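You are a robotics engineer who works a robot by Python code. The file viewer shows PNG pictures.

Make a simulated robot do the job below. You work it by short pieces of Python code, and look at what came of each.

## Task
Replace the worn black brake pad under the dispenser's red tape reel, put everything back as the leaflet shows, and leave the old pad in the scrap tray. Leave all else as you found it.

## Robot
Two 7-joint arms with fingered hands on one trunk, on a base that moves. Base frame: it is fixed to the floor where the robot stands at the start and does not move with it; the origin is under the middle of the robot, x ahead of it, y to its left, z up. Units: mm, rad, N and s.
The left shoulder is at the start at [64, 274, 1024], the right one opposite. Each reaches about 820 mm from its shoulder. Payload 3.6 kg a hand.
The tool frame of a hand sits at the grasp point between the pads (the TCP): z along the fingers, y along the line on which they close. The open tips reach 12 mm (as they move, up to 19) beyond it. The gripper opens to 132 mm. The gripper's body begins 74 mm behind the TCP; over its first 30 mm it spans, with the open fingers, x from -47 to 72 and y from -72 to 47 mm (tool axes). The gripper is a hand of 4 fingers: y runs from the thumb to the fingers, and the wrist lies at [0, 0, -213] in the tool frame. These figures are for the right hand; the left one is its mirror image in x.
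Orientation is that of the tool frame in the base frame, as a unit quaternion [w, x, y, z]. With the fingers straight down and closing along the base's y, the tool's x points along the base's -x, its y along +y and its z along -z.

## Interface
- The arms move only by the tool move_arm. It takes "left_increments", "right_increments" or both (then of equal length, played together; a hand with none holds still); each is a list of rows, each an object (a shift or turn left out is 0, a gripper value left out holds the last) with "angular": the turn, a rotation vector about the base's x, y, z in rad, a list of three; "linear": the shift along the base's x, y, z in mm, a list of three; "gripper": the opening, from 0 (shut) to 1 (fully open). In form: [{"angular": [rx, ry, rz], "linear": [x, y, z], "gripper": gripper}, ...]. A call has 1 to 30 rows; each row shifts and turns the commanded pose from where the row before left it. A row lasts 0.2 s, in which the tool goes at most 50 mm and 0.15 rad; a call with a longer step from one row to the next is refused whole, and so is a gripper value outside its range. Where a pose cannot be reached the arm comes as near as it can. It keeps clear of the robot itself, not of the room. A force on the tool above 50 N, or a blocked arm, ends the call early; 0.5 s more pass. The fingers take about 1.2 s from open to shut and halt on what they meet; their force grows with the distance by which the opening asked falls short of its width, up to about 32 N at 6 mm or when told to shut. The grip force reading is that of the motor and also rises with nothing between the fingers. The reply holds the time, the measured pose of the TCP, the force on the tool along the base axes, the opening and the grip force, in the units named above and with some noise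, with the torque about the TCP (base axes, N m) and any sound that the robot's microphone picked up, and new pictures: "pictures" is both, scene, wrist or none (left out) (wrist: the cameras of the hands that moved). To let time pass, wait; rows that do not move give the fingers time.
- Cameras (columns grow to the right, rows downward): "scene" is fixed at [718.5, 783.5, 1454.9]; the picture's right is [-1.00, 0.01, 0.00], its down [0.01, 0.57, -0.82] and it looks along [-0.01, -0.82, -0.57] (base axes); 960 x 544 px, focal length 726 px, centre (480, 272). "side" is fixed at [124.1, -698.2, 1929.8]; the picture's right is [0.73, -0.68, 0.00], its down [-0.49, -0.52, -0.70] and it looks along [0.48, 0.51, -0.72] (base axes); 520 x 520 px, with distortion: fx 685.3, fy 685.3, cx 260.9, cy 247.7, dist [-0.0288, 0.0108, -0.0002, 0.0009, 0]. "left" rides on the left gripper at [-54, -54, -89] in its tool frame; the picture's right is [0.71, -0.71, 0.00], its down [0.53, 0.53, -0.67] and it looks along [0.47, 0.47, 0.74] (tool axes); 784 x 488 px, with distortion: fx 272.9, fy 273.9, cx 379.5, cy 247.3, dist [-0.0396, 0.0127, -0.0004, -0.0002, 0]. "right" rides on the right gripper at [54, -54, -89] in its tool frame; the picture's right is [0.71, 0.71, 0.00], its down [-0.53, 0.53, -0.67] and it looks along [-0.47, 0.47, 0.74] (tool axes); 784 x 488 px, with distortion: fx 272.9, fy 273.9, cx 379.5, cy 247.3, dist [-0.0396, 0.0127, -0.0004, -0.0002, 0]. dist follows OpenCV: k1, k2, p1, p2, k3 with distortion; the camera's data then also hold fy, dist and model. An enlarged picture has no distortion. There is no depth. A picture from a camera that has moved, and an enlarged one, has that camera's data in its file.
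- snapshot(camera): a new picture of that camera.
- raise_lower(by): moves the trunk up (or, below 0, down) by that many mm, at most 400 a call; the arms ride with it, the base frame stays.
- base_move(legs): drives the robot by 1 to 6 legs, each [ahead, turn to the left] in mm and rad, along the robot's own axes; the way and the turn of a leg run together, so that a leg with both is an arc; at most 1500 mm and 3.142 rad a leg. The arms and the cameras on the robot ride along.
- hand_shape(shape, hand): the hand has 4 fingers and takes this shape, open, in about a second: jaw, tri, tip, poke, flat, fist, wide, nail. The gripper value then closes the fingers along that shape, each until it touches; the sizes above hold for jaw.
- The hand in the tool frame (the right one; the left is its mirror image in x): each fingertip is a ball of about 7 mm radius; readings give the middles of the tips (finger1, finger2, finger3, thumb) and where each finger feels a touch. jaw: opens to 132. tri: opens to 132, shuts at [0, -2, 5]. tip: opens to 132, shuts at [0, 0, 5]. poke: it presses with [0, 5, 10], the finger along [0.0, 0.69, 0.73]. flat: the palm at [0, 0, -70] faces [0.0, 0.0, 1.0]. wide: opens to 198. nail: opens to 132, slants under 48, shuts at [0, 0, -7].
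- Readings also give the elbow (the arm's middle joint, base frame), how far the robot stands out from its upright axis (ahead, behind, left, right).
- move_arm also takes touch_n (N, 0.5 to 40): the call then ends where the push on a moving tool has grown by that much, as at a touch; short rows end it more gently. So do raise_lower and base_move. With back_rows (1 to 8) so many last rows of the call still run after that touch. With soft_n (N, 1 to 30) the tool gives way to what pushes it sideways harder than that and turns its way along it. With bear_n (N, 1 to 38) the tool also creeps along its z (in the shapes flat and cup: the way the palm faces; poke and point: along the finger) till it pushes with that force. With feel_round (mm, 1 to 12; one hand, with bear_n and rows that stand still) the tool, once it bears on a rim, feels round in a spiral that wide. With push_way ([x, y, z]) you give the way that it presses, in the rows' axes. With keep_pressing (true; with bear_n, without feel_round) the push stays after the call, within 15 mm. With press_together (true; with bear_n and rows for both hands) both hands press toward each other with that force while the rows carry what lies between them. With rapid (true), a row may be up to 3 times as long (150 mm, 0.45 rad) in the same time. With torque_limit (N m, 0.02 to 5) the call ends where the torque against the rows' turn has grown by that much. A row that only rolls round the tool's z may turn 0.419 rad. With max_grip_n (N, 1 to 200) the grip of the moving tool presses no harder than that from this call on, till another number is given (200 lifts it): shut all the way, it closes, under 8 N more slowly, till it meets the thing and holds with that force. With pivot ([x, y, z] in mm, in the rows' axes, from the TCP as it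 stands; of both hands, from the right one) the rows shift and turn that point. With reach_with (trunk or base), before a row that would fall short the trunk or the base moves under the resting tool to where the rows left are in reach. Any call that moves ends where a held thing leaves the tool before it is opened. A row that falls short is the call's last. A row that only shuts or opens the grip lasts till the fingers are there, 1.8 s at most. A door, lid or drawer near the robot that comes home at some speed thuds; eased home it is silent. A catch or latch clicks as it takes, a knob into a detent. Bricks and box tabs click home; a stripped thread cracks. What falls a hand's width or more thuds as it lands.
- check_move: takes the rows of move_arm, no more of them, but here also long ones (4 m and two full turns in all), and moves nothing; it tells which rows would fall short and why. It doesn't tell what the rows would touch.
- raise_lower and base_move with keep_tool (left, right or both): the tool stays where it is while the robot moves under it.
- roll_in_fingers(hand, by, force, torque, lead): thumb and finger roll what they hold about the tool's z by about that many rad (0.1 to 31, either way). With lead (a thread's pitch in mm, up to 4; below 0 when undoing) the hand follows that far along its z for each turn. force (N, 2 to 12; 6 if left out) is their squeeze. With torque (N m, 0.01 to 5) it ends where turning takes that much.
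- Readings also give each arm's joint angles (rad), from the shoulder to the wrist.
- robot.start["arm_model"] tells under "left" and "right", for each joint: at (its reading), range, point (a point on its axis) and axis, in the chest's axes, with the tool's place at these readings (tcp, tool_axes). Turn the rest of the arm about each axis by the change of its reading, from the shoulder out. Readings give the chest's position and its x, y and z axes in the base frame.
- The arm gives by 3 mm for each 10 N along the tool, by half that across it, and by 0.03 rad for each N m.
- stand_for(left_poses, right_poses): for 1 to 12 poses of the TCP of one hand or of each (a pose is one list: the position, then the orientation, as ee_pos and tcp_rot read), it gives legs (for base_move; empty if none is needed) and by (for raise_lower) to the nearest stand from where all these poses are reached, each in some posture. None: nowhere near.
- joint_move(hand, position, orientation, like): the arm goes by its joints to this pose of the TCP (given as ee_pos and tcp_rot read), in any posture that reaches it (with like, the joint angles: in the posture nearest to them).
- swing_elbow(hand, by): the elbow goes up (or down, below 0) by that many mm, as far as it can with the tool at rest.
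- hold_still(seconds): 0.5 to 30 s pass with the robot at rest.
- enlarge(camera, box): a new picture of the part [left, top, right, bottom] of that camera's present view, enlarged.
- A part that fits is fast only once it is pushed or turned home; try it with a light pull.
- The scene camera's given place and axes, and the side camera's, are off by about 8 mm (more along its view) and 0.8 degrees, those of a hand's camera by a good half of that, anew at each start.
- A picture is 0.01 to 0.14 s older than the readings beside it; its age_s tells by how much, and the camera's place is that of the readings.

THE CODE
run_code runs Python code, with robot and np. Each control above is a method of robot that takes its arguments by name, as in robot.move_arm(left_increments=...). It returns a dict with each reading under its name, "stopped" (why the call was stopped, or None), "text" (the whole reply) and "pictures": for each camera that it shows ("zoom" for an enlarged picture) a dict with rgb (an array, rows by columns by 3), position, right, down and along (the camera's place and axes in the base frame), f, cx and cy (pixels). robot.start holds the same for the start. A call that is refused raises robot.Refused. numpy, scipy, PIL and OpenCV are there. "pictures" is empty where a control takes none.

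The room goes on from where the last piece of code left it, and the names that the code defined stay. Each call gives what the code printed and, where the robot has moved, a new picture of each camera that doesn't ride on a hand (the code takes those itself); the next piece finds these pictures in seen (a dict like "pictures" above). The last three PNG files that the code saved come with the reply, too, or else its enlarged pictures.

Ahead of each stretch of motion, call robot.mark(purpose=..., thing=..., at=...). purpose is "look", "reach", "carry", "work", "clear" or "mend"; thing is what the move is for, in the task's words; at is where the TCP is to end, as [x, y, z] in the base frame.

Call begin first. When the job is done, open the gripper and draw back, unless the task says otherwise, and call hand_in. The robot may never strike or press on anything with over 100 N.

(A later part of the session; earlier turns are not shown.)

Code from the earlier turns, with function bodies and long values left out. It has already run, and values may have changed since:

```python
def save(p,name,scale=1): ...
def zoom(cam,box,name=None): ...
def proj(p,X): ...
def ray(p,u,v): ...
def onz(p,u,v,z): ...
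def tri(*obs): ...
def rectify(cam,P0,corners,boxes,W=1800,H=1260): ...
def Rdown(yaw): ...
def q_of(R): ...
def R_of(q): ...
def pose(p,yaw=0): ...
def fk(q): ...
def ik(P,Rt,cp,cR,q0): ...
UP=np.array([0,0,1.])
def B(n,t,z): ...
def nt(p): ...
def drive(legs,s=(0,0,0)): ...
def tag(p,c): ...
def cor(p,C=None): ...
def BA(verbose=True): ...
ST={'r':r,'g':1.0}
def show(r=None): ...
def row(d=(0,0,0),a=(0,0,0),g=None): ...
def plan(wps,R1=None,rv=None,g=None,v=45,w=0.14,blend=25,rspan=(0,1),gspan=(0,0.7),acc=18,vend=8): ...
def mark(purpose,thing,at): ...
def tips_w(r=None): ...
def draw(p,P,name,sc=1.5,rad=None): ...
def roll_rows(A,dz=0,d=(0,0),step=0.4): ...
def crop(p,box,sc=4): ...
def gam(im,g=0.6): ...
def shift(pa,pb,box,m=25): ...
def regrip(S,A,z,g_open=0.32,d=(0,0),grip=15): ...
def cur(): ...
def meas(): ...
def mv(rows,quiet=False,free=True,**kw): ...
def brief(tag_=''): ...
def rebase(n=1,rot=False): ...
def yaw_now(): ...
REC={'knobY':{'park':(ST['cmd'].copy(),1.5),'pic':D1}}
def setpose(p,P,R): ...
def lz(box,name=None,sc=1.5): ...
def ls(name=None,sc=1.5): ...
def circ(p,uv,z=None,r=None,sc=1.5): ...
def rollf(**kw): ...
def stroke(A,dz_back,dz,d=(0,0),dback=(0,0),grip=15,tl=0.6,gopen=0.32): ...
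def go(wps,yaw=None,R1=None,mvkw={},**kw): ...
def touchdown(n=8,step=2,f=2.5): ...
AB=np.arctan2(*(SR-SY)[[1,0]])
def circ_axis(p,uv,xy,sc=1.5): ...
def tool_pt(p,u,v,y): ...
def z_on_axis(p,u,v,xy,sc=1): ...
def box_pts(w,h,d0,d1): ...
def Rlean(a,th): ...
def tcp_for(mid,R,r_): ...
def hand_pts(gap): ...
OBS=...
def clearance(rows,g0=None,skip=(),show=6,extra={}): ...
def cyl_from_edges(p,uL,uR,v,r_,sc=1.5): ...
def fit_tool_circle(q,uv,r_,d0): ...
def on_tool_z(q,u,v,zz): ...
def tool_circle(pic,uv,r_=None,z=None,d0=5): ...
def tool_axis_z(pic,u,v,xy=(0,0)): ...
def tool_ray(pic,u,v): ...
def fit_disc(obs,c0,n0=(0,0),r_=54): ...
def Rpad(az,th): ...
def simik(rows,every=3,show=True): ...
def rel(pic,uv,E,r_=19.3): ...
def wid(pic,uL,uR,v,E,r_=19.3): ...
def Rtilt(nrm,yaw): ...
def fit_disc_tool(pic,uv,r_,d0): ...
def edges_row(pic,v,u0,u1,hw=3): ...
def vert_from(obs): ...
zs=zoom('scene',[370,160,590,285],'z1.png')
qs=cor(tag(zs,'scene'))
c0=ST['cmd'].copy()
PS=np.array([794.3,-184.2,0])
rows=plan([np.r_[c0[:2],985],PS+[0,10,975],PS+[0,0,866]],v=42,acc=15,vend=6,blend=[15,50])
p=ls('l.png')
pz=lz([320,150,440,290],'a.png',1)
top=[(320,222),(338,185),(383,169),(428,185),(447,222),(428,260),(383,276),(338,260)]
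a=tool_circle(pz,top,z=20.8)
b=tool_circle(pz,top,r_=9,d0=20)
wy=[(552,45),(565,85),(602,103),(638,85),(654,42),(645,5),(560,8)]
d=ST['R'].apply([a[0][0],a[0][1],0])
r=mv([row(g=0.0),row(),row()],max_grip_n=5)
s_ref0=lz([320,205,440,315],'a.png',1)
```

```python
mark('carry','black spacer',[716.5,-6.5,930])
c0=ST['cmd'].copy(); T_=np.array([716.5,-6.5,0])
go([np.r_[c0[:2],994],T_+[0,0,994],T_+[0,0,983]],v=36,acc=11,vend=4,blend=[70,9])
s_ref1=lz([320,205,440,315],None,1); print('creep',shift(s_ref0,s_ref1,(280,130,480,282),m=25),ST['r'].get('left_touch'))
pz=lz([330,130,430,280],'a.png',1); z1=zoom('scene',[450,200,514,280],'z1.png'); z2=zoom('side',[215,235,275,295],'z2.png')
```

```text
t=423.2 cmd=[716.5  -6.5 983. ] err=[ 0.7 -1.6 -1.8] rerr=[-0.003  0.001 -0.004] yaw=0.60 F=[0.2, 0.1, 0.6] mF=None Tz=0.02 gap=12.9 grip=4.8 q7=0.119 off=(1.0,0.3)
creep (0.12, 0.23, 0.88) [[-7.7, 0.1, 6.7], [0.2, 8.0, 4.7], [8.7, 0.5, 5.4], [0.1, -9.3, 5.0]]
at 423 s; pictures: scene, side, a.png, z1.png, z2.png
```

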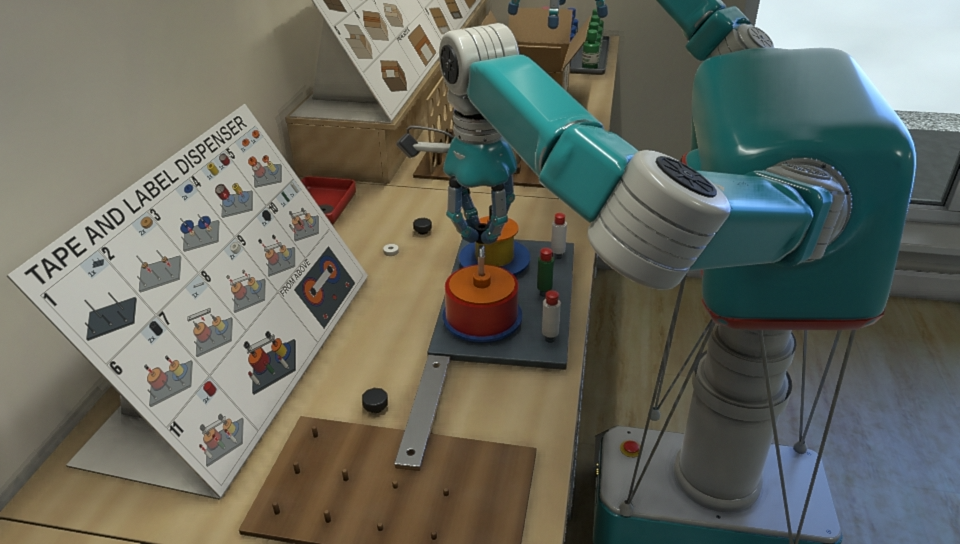

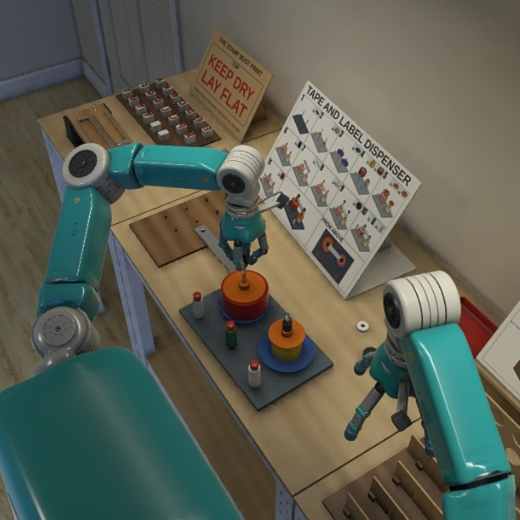

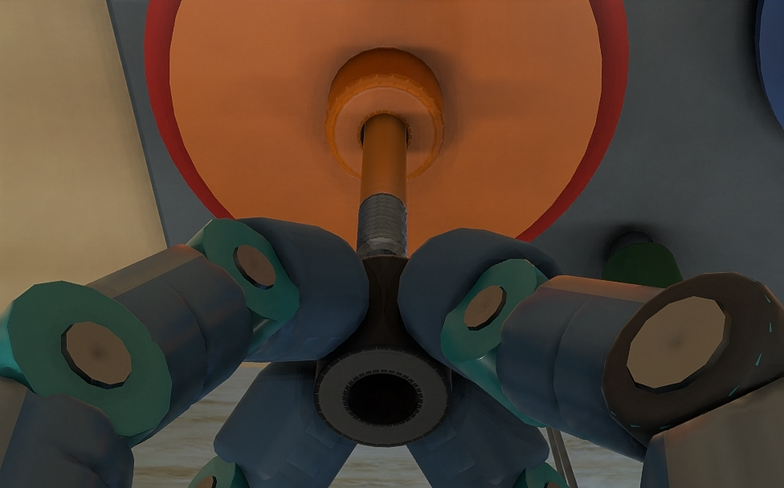

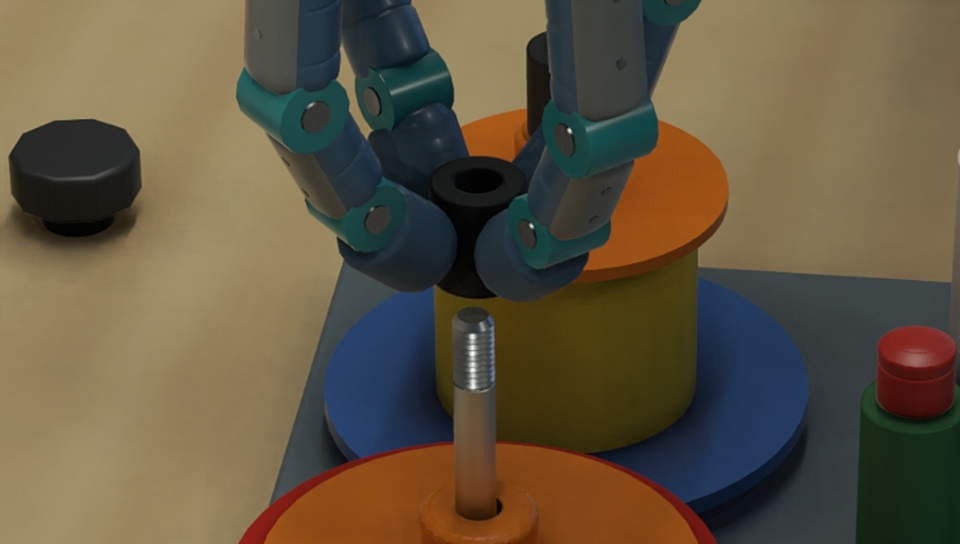

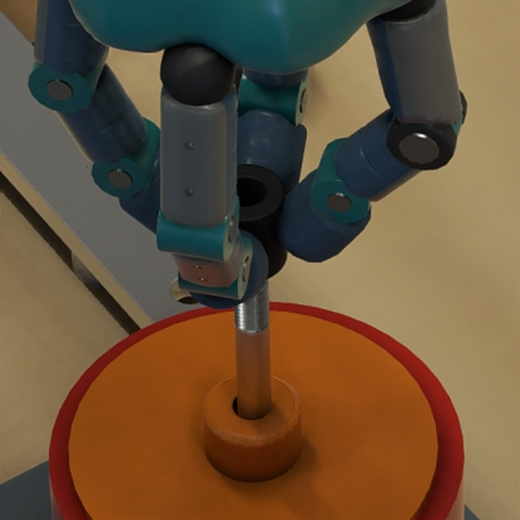

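```python
top=[(315,396),(335,362),(382,347),(428,361),(449,396),(428,432),(382,447),(335,432)]
print('spacer top',circ(pz,top,r=9,sc=1))
e=edges_row(pz,180,345,420); print(e,cyl_from_edges(pz,e[0],e[1],180,4,sc=1))
print('spindle at hub top',circ(pz,[(363,135),(370,119),(385,113),(400,119),(407,135)],z=915,sc=1))
z1c=cor(tag(z1,'scene')); z2c=cor(tag(z2,'side')); O=[]
for v in (410,430,465): e=edges_row(z1,v,442,508); O.append((z1c,e.mean(),v))
for v in (345,360): e=edges_row(z2,v,226,280); O.append((z2c,e.mean(),v))
print('spindle',vert_from(O),tri((z1c,477.5,180),(z2c,246,190)),'spacer bottom x',vert_from([(z1c,477,296),(z2c,247,250)]))
```

```text
spacer top (array([713.44,  -5.83, 985.36,   9.  ]), 0.18)
[360.6 405.8] [715.82  -5.68   0.  ]
spindle at hub top (array([716.55,  -5.93, 915.  ,   4.18]), 0.05)
spindle (array([719.51,  -7.94]), array([ 0.03,  0.01, -0.04,  0.01, -0.01])) (array([718.4,  -8.6, 985.7]), [0.1, 0.1]) spacer bottom x (array([718.66,  -8.09]), array([ 0., -0.]))
at 423 s; pictures: none, as the robot has not moved
```

```python
r=mv([row([1.0,0.4,-3])]+[row([0,0,-5])]*8+[row([0,0,-3]),row([0,0,-2.5])]+[row([0,0,-1.5])]*4,touch_n=2.5,quiet=True)
if r['stopped']: ST['cmd'][2]=meas()[0][2]+1.5
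brief('down')
pz=lz([330,170,430,320],'a.png',1)
```

```text
STOPPED: stopped in row 15 (left hand): the force on the tool changed by as much as was asked; the commanded pose now lies on the row's line, as far along as the tool got | off [ 0.  -1.5 -0.6] [-0.003  0.001 -0.004]
down t=426.9 cmd=[717.5  -6.1 929.4] err=[ 0.  -1.5 -1.5] rerr=[-0.003  0.001 -0.004] yaw=0.60 F=[0.5, 0.1, 2.2] mF=None Tz=0.0 gap=13.0 grip=5.2 q7=0.134 off=(0.5,0.3)
at 427 s; pictures: scene, side, a.png
```

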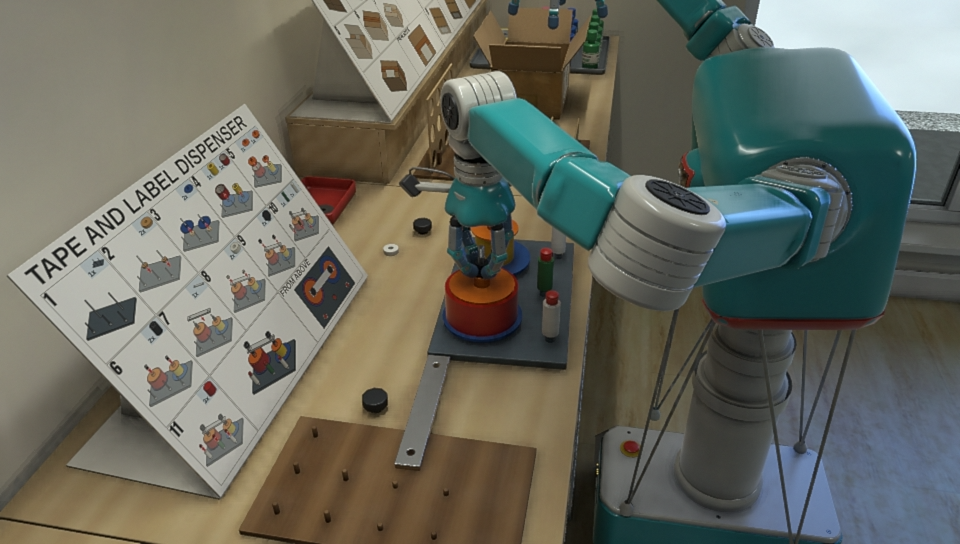

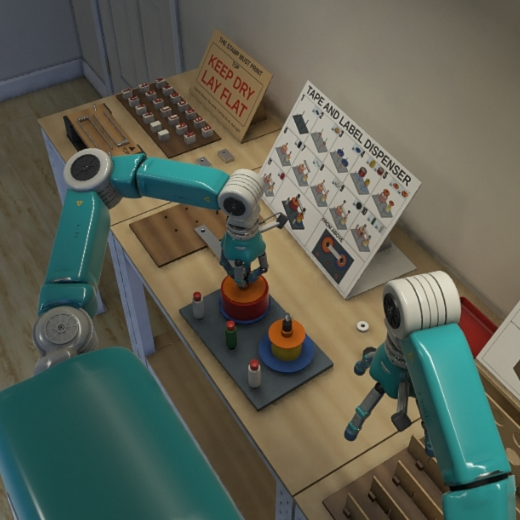

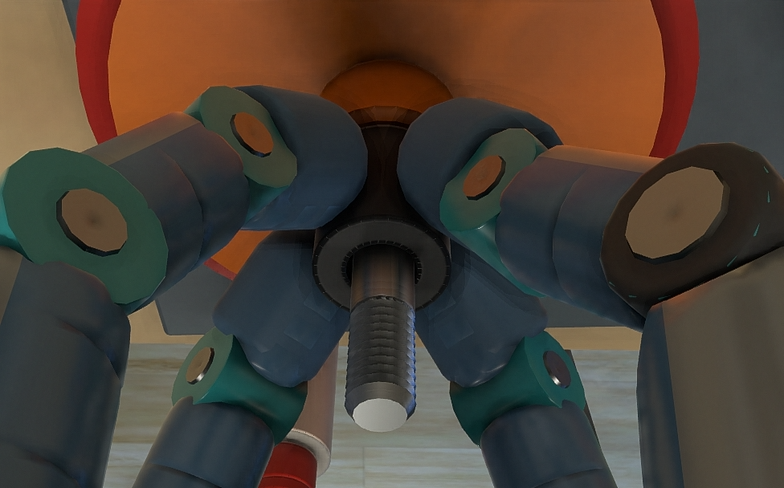

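```python
print(REC['bar'])
mark('clear','black spacer',np.r_[ST['cmd'][:2],975])
mv([row([0,0,1],g=36/132)],quiet=True)
c0=ST['cmd'].copy(); PB=np.array([784.7,153.9,0]); YB=REC['bar']['park'][1]; OBS.pop('spacer',None)
mark('reach','bar',PB+[0,0,839])
rows=plan([np.r_[c0[:2],985],PB+[0,-10,965],PB+[0,0,868]],rv=[0,0,YB-ST['yaw']],g=54/132,v=42,acc=15,vend=6,blend=[15,50],rspan=(0.12,0.95),gspan=(0.2,0.5))
clearance(rows,g0=36/132,skip=('table','reelR'),show=4)
mv(rows); ST['yaw']=YB
p=ls('l.png')
```

```text
{'off': (array([707.15832937, -80.48092064, 972.        ]), np.float64(2.2172647859292556)), 'park': (array([784.72749865, 153.94853986, 835.8       ]), np.float64(2.2172647859292556), Rotation.from_matrix(array([[ 6.02371235e-01, -7.98216070e-01, -7.39167103e-17],
                            [-7.98216070e-01, -6.02371235e-01,  9.79526013e-17],
                            [-1.22712641e-16, -2.32343471e-21, -1.00000000e+00]])))}
[('spindleR', (12.1, 'f3', 1)), ('bar3', (19.3, 'f3', 13)), ('bar5', (19.3, 'th', 13)), ('bar2', (20.6, 'f3', 13))]
 t=431.0 cmd=[784.7 153.9 868. ] err=[ 1.1  0.  -2.5] rerr=[ 0.001  0.002 -0.002] yaw=2.22 F=[0.1, 1.2, 0.6] mF=None Tz=0.05 gap=53.1 grip=0.0 q7=1.192 off=(0.4,0.3)
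at 431 s; pictures: scene, side, l.png
```

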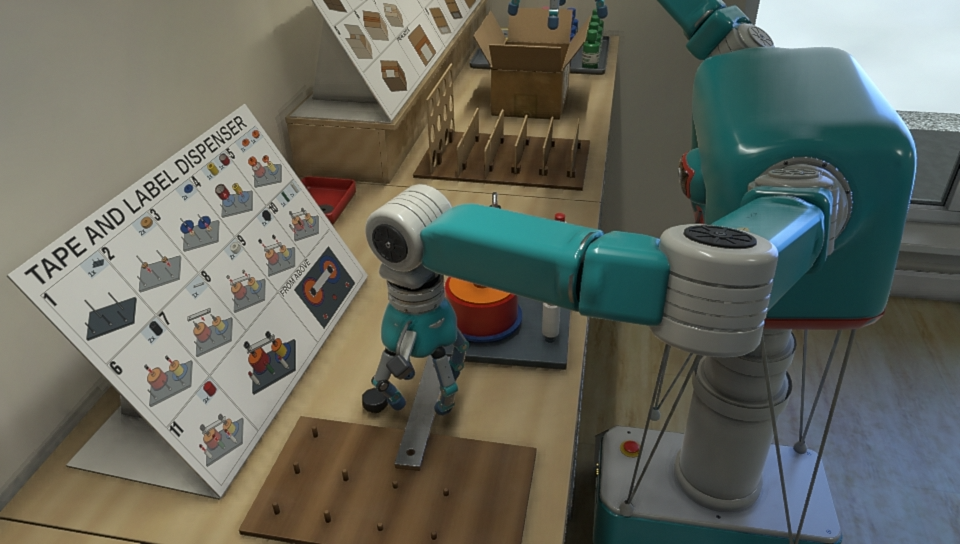

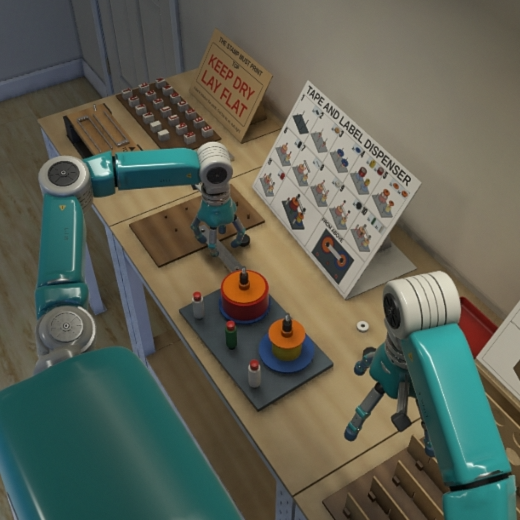

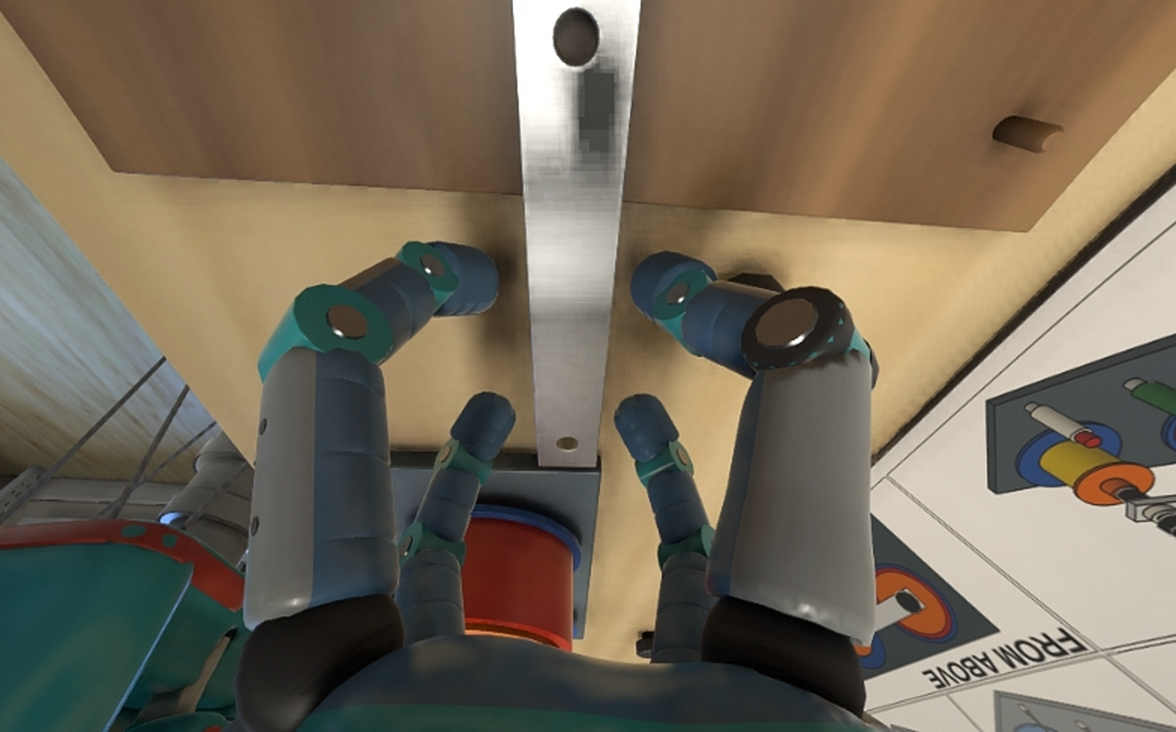

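```python
q=cor(p)
for z_ in (839,841,843):
    a=onz(q,576/1.5,37/1.5,z_); b=onz(q,567/1.5,443/1.5,z_); w1=np.linalg.norm(onz(q,514/1.5,37/1.5,z_)-onz(q,639/1.5,37/1.5,z_)); w2=np.linalg.norm(onz(q,537/1.5,443/1.5,z_)-onz(q,598/1.5,443/1.5,z_))
    print(z_,a.round(1),b.round(1),np.linalg.norm(a-b).round(1),((a+b)/2).round(1),np.arctan2(*(a-b)[1::-1]).round(4),w1.round(1),w2.round(1))
print(AB,np.linalg.norm(np.array([717,-8.0])-[697.5,-150.7]))
za=zoom('side',[180,205,265,290],'z2.png'); zb=zoom('scene',[380,340,470,480],'z1.png')
```

```text
839 [796.8 225.9 839. ] [774.5  81.5 839. ] 146.1 [785.7 153.7 839. ] 1.4174 28.3 28.2
841 [796.8 226.  841. ] [774.9  84.  841. ] 143.6 [785.9 155.  841. ] 1.4174 27.8 27.7
843 [796.8 226.1 843. ] [775.3  86.6 843. ] 141.1 [786.1 156.3 843. ] 1.4174 27.3 27.2
1.4318666225318073 144.0261781760524
at 431 s; pictures: z2.png, z1.png
```

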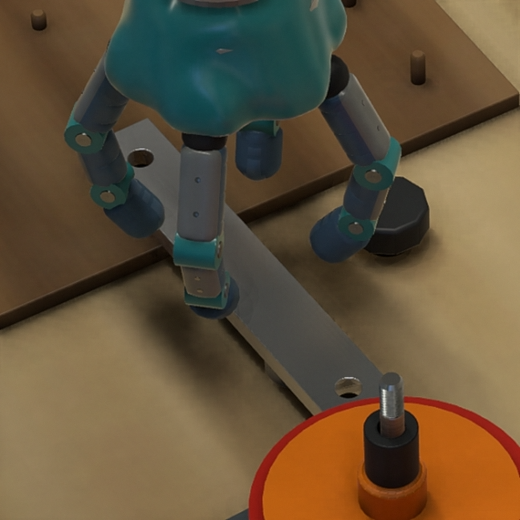

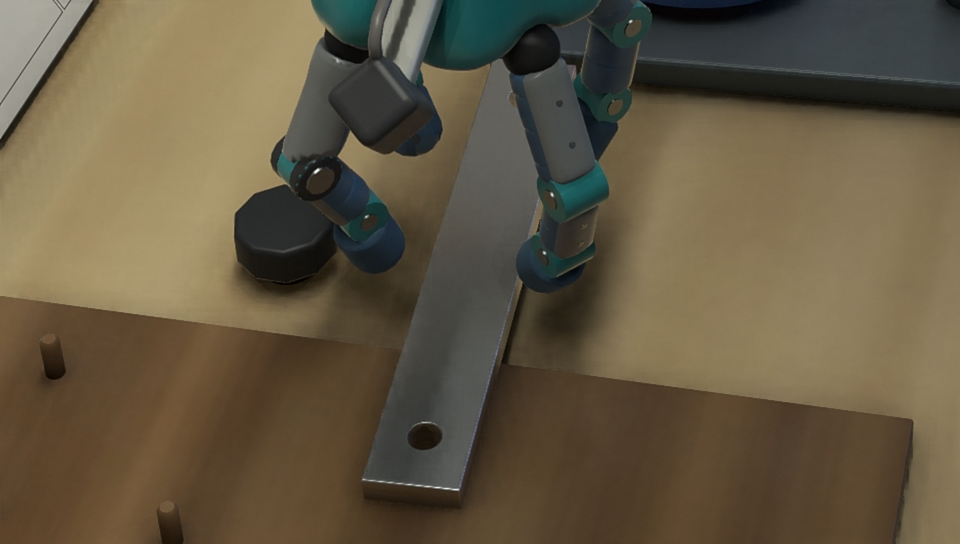

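```python
PB=np.array([785.85,154.7,0])
go([PB+[0,0,858],PB+[0,0,839.6]],yaw=1.4174+np.pi/4,v=11,acc=6,vend=3,blend=3,rspan=(0,0.5))
r=mv([row(g=0.0),row(),row()],max_grip_n=20); print(r.get('left_touch'),r['left_fingertips'])
b_ref0=ls('l.png'); bn0=lz([320,0,440,75],'a.png',1); bf0=lz([320,290,440,365],'b.png',1)
```

```text
t=432.3 cmd=[785.8 154.7 839.6] err=[ 0.2 -1.  -1.3] rerr=[-0.    -0.004  0.001] yaw=2.20 F=[0.4, -0.8, 0.1] mF=None Tz=0.01 gap=53.1 grip=0.1 q7=1.187 off=(0.4,0.3)
 t=433.6 cmd=[785.8 154.7 839.6] err=[ 0.1 -0.9 -1.4] rerr=[-0.    -0.004  0.001] yaw=2.20 F=[0.3, 0.5, 0.1] mF=[-0.03, 0.13, -0.16] Tz=-0.04 gap=39.4 grip=19.8 q7=1.187 off=(0.9,0.0)
[[-21.7, -2.2, 5.0], [2.3, 21.9, 4.0], [22.1, 1.7, 4.4], [-2.5, -22.8, 4.7]] [[-23.9, 0.1, 5.3], [0.5, 25.2, 3.7], [25.7, 0.1, 4.2], [0.2, -25.2, 3.8]]
at 434 s; pictures: scene, side, l.png, a.png, b.png
```

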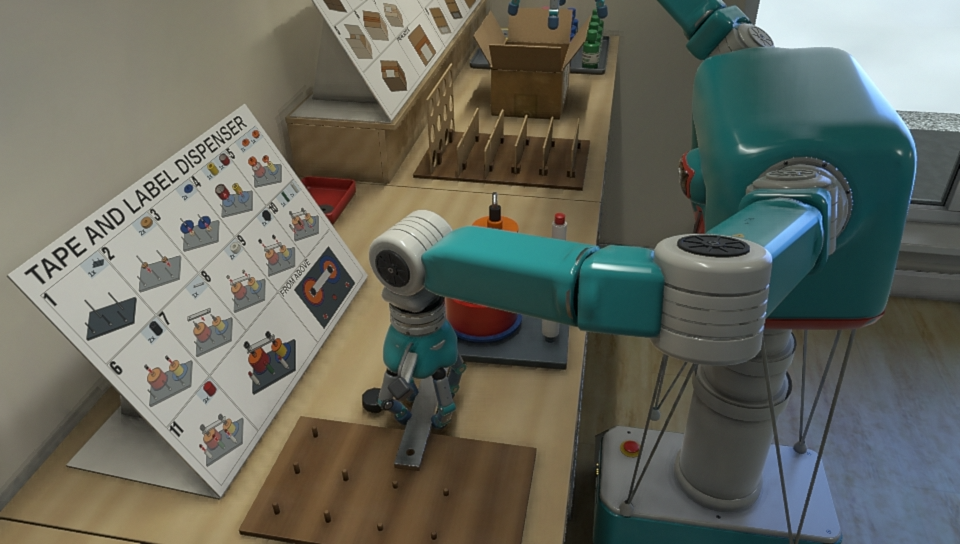

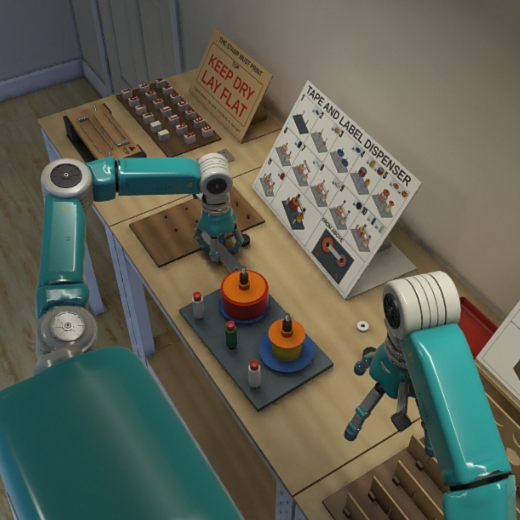

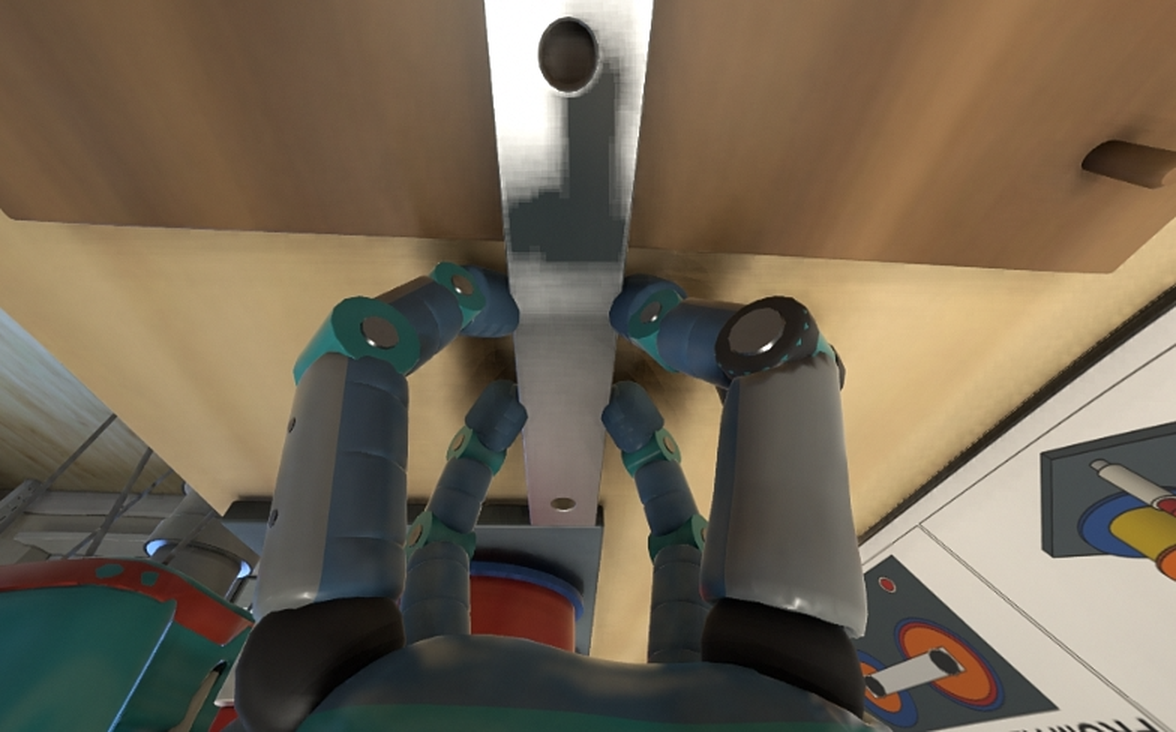

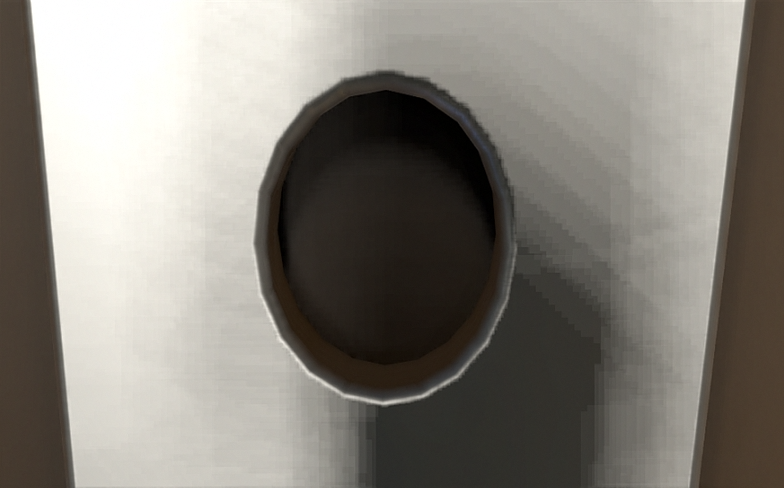

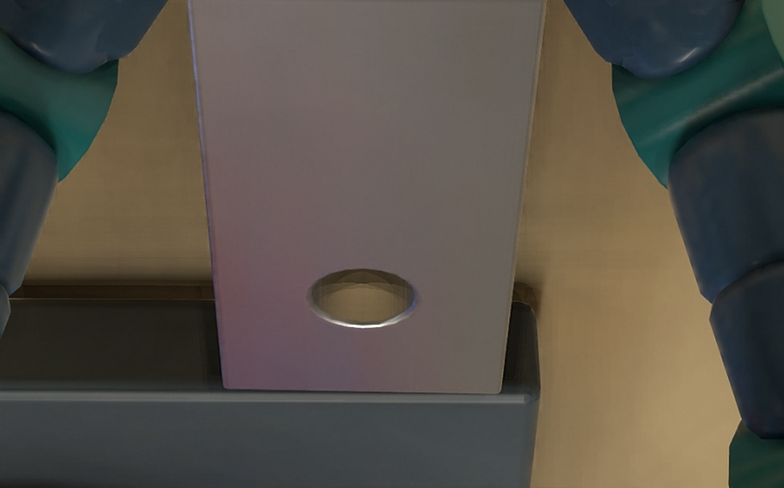

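```python
MB=np.array([706.9,-77.6,0])
mark('carry','bar',MB+[0,0,943])
c0=ST['cmd'].copy()
go([c0+[0,1,30]],v=14,acc=7,vend=10)
bn1=lz([320,0,440,75],None,1); bf1=lz([320,290,440,365],None,1)
s1=shift(bn0,bn1,(240,55,530,420),m=30); s2=shift(bf0,bf1,(295,258,430,338),m=30); print(s1,s2,ST['r'].get('left_touch'))
if np.hypot(*s1[:2])<15 and np.hypot(*s2[:2])<10 and not ST['r']['stopped']:
    go([np.r_[c0[:2],990],MB+[0,0,990],MB+[0,0,974]],yaw=AB+np.pi/4,v=34,acc=11,vend=4,blend=[22,12])
    bn2=lz([320,0,440,75],'a.png',1); bf2=lz([320,270,440,345],'b.png',1); p=ls('l.png')
    print(shift(bn1,bn2,(240,55,530,420),m=30),ST['r'].get('left_touch'))
```

```text
t=434.8 cmd=[785.8 155.7 869.6] err=[ 0.4 -0.5 -1.3] rerr=[-0.    -0.004  0.001] yaw=2.20 F=[0.0, -0.1, -0.2] mF=None Tz=-0.01 gap=39.4 grip=20.1 q7=1.18 off=(0.9,0.0)
(-0.39, -0.68, 0.9) (0.17, 1.42, 0.95) [[-22.3, -2.4, 5.2], [1.7, 22.4, 4.0], [22.6, 2.6, 4.1], [-2.1, -22.2, 4.3]]
 t=438.1 cmd=[706.9 -77.6 974. ] err=[-1.2 -1.2 -1.4] rerr=[-0.004  0.002 -0.007] yaw=2.22 F=[0.2, 0.3, -1.8] mF=None Tz=0.0 gap=39.4 grip=20.1 q7=1.892 off=(0.9,0.0)
(0.65, 1.16, 0.71) [[-22.8, -1.6, 4.7], [2.1, 22.0, 3.8], [22.0, 2.3, 3.2], [-2.5, -21.4, 4.4]]
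at 438 s; pictures: scene, side, a.png, b.png, l.png
```

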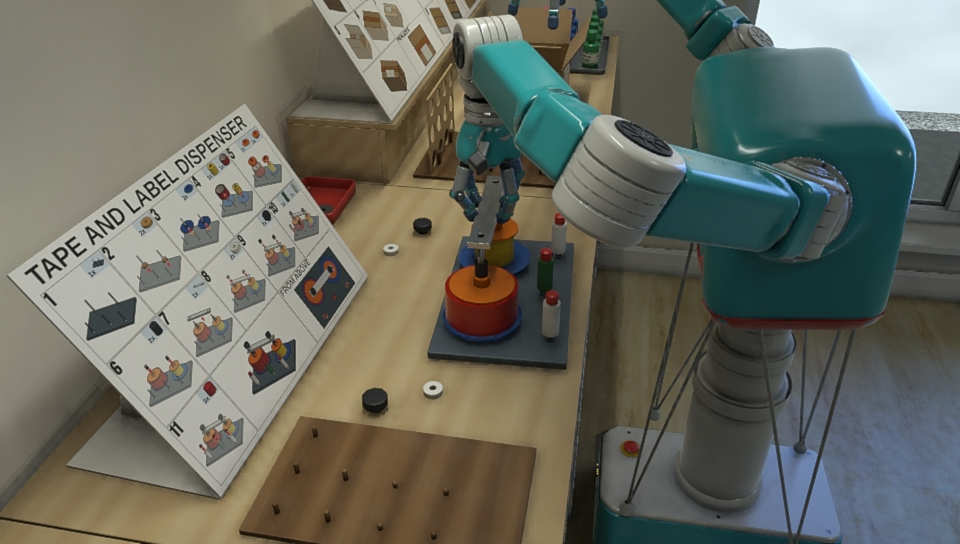

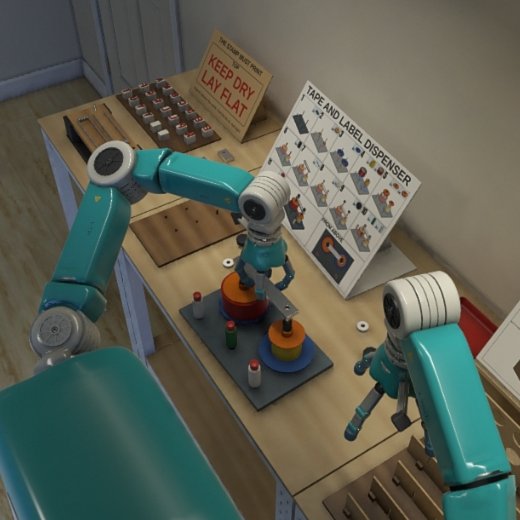

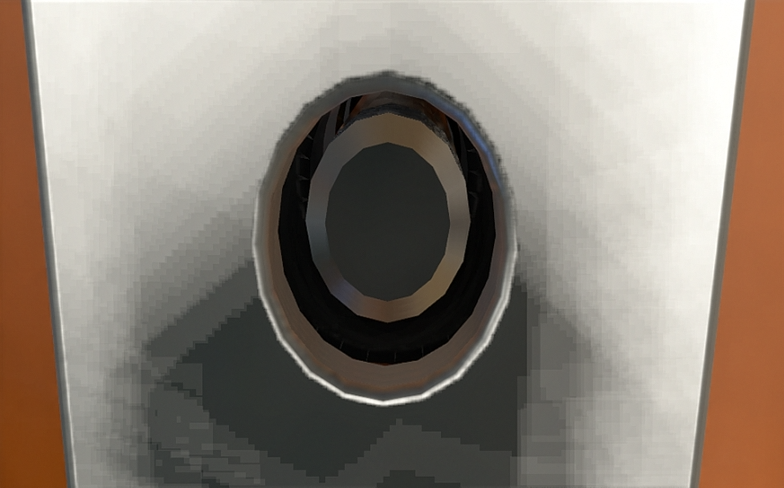

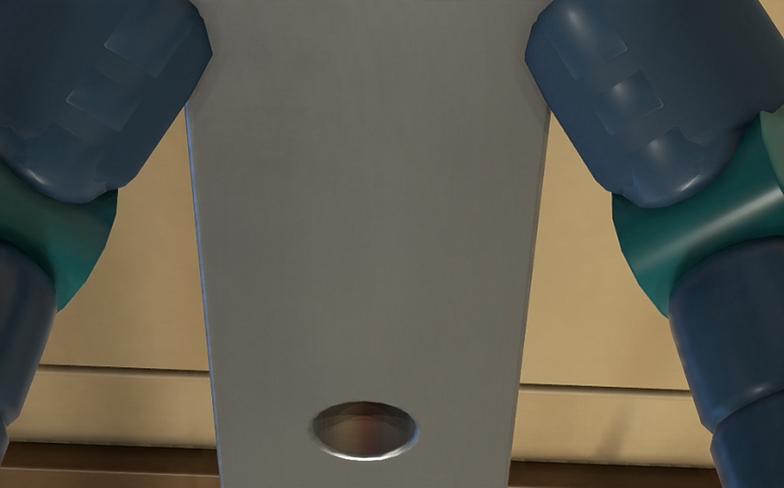

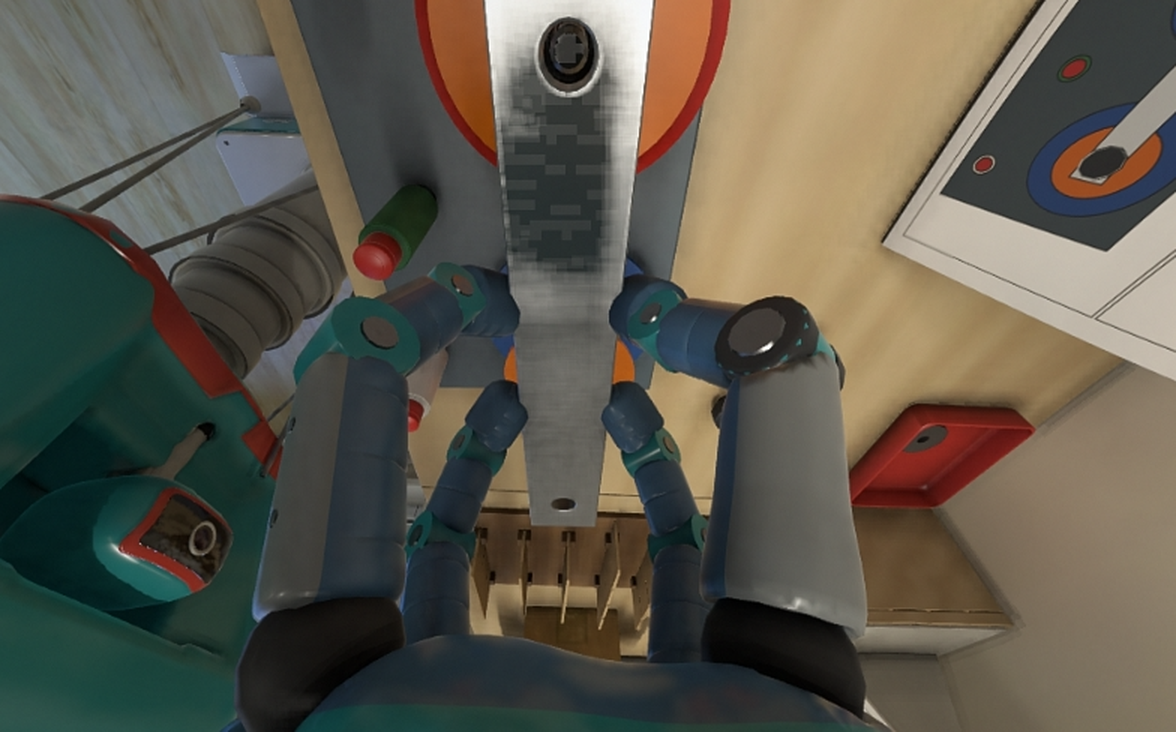

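```python
q=cor(bn2)
print('hole top',circ(bn2,[(262,235),(386,85),(508,235),(386,395)],z=973.7,sc=1),'tip',circ(bn2,[(325,222),(387,142),(451,222),(387,302)],z=958,sc=1))
print('far hole',onz(cor(bf2),363,430,973.7).round(2))
z1=zoom('scene',[465,165,525,235],'z1.png'); z2=zoom('side',[262,292,312,342],'z2.png')
```

```text
hole top (array([717.41,  -6.88, 973.7 ,   5.09]), 0.01) tip (array([717.37,  -7.14, 958.  ,   3.05]), 0.01)
far hole [ 694.99 -154.05  973.7 ]
at 438 s; pictures: z1.png, z2.png
```

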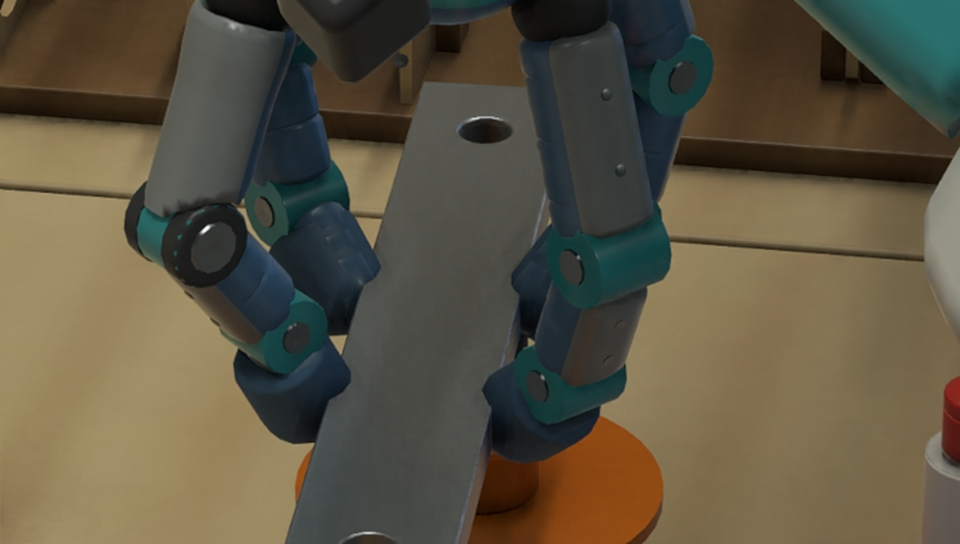

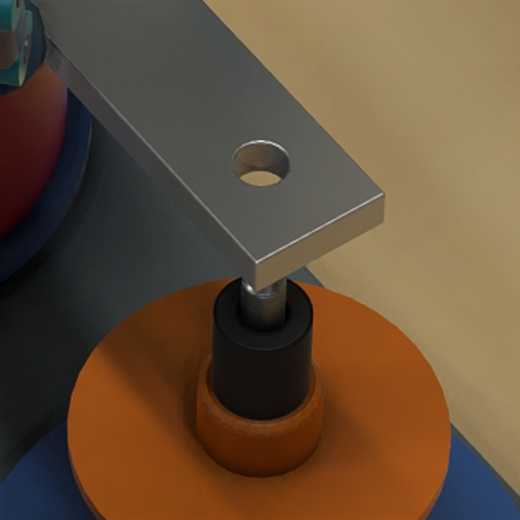

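```python
z1c=cor(tag(z1,'scene')); z2c=cor(tag(z2,'side'))
H,e=tri((z1c,485.5,129.5),(z2c,262,163)); print('far hole',H,e)
O=[]
for v in (190,200): e=edges_row(zs,v,524,566); print(e); O.append((qs,e.mean(),v))
e=edges_row(zs,165,524,566); print(e); O.append((qs,e.mean(),165))
O+=[(z2c,263.5,300),(z2c,263.3,315)]
print('spindle Y',vert_from(O))
print('near hole (scene only at z)',onz(z1c,369,546,H[2]).round(1))
o,d=ray(cor(bf2),363,430); n0=np.array([717.41,-6.88,973.7])
for z_ in (973.7,975,976.6): P_=o+d*(z_-o[2])/d[2]; print(P_.round(1),np.linalg.norm(P_-n0).round(1),np.arctan2(*(n0-P_)[1::-1]).round(4))
```

```text
far hole [ 697.2 -150.   974.9] [0.1, 0.1]
[532.1 555.4]
[531.6 556.1]
[532.2 544.9]
spindle Y (array([ 699.26, -149.87]), array([ 0.56,  0.59, -1.14, -0.03,  0.04]))
near hole (scene only at z) [719.6  -5.2 974.9]
[ 695.  -154.1  973.7] 148.9 1.4196
[ 695.3 -151.8  975. ] 146.6 1.4197
[ 695.8 -149.   976.6] 143.8 1.4198
at 438 s; pictures: none, as the robot has not moved
```

```python
eB=np.array([np.cos(AB),np.sin(AB),0]); rv=0.0112*UP+0.015*np.cross(eB,UP)
r=mv([row([0.8,-0.3,-3],rv)]+[row([0,0,-4.5])]*5+[row([0,0,-3])]+[row([0,0,-1.5])]*6,touch_n=3.5,quiet=True)
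if r['stopped']: ST['cmd'][2]=meas()[0][2]+1.0
brief('down')
p=ls('l.png'); z1=zoom('scene',[440,180,540,290],'z1.png'); z2=zoom('side',[250,290,320,360],'z2.png')
```

```text
STOPPED: stopped in row 9 (left hand): the force on the tool changed by as much as was asked; the commanded pose now lies on the row's line, as far along as the tool got | off [ 1.4 -1.6  7.8] [-0.007 -0.004  0.   ]
down t=440.4 cmd=[707.7 -77.9 945.3] err=[ 1.4 -1.6 -1. ] rerr=[-0.007 -0.004  0.   ] yaw=2.23 F=[0.6, -0.5, -0.9] mF=None Tz=0.02 gap=38.4 grip=20.3 q7=1.93 off=(0.3,-0.2)
at 440 s; pictures: scene, side, l.png, z1.png, z2.png
```

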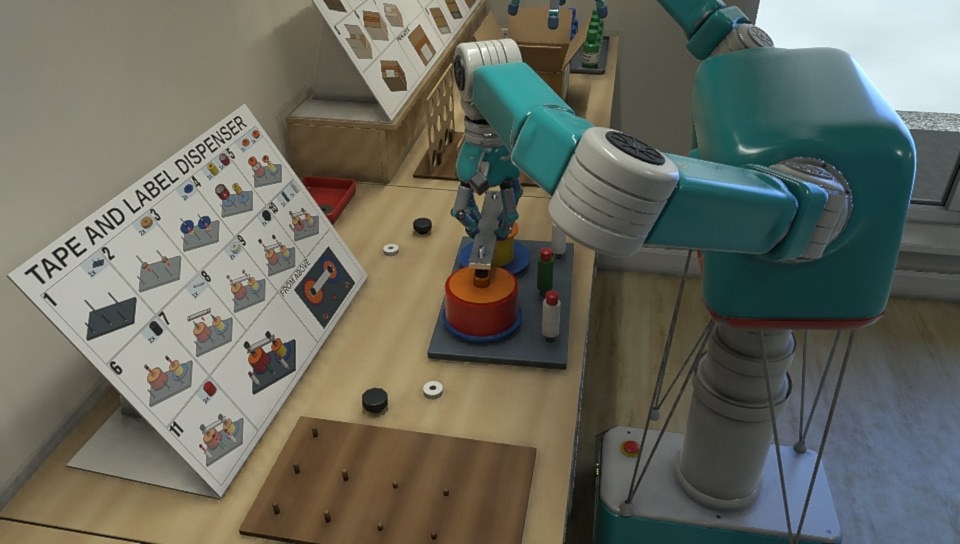

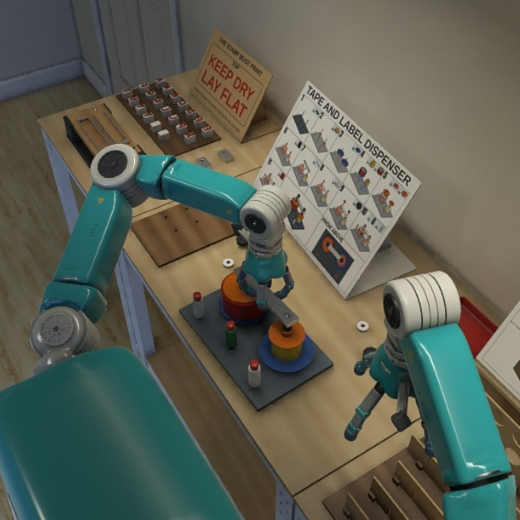

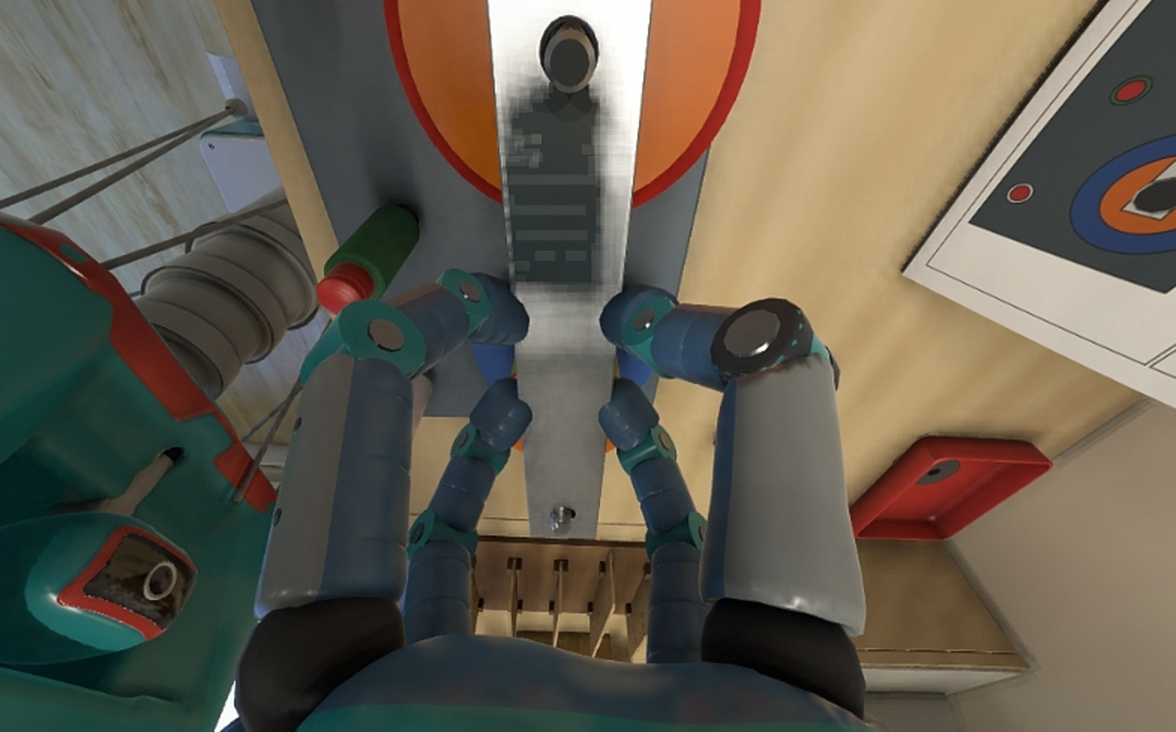

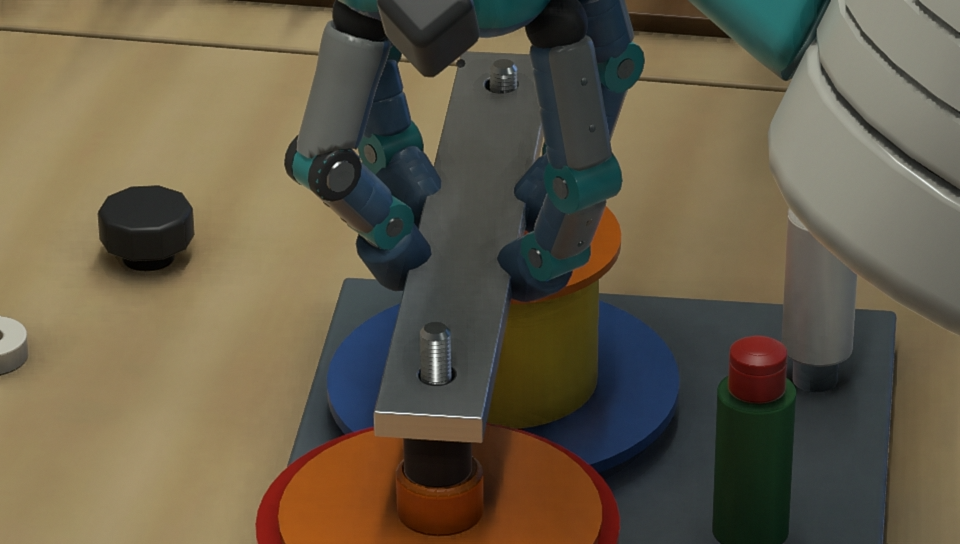

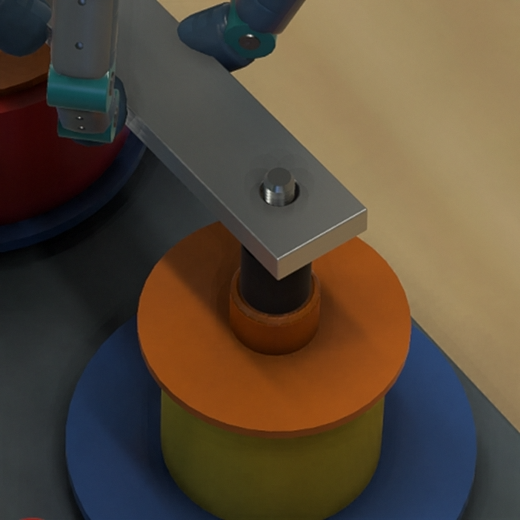

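```python
mv([row([0,0,-1.5],0.02*np.cross(eB,UP)),row([0,0,-1.5],0.015*np.cross(eB,UP))])
mark('clear','bar',ST['cmd']+[0,0,30])
mv([row(g=54/132)])
z1=zoom('scene',[440,180,540,290],'z1.png'); z2=zoom('side',[250,290,320,360],'z2.png'); p=ls('l.png')
```

```text
t=441.2 cmd=[707.7 -77.9 942.3] err=[ 0.4 -1.4 -0.4] rerr=[-0.     0.003 -0.001] yaw=2.23 F=[-0.1, 0.3, -0.7] mF=None Tz=-0.02 gap=38.4 grip=20.2 q7=1.943 off=(0.3,-0.2)
 t=442.3 cmd=[707.7 -77.9 942.3] err=[ 0.7 -0.9 -1.8] rerr=[-0.     0.003 -0.001] yaw=2.23 F=[0.2, -1.5, 0.1] mF=[-0.11, -0.19, -0.64] Tz=-0.01 gap=54.0 grip=0.1 q7=1.943 off=(0.1,0.2)
at 442 s; pictures: scene, side, z1.png, z2.png, l.png
```

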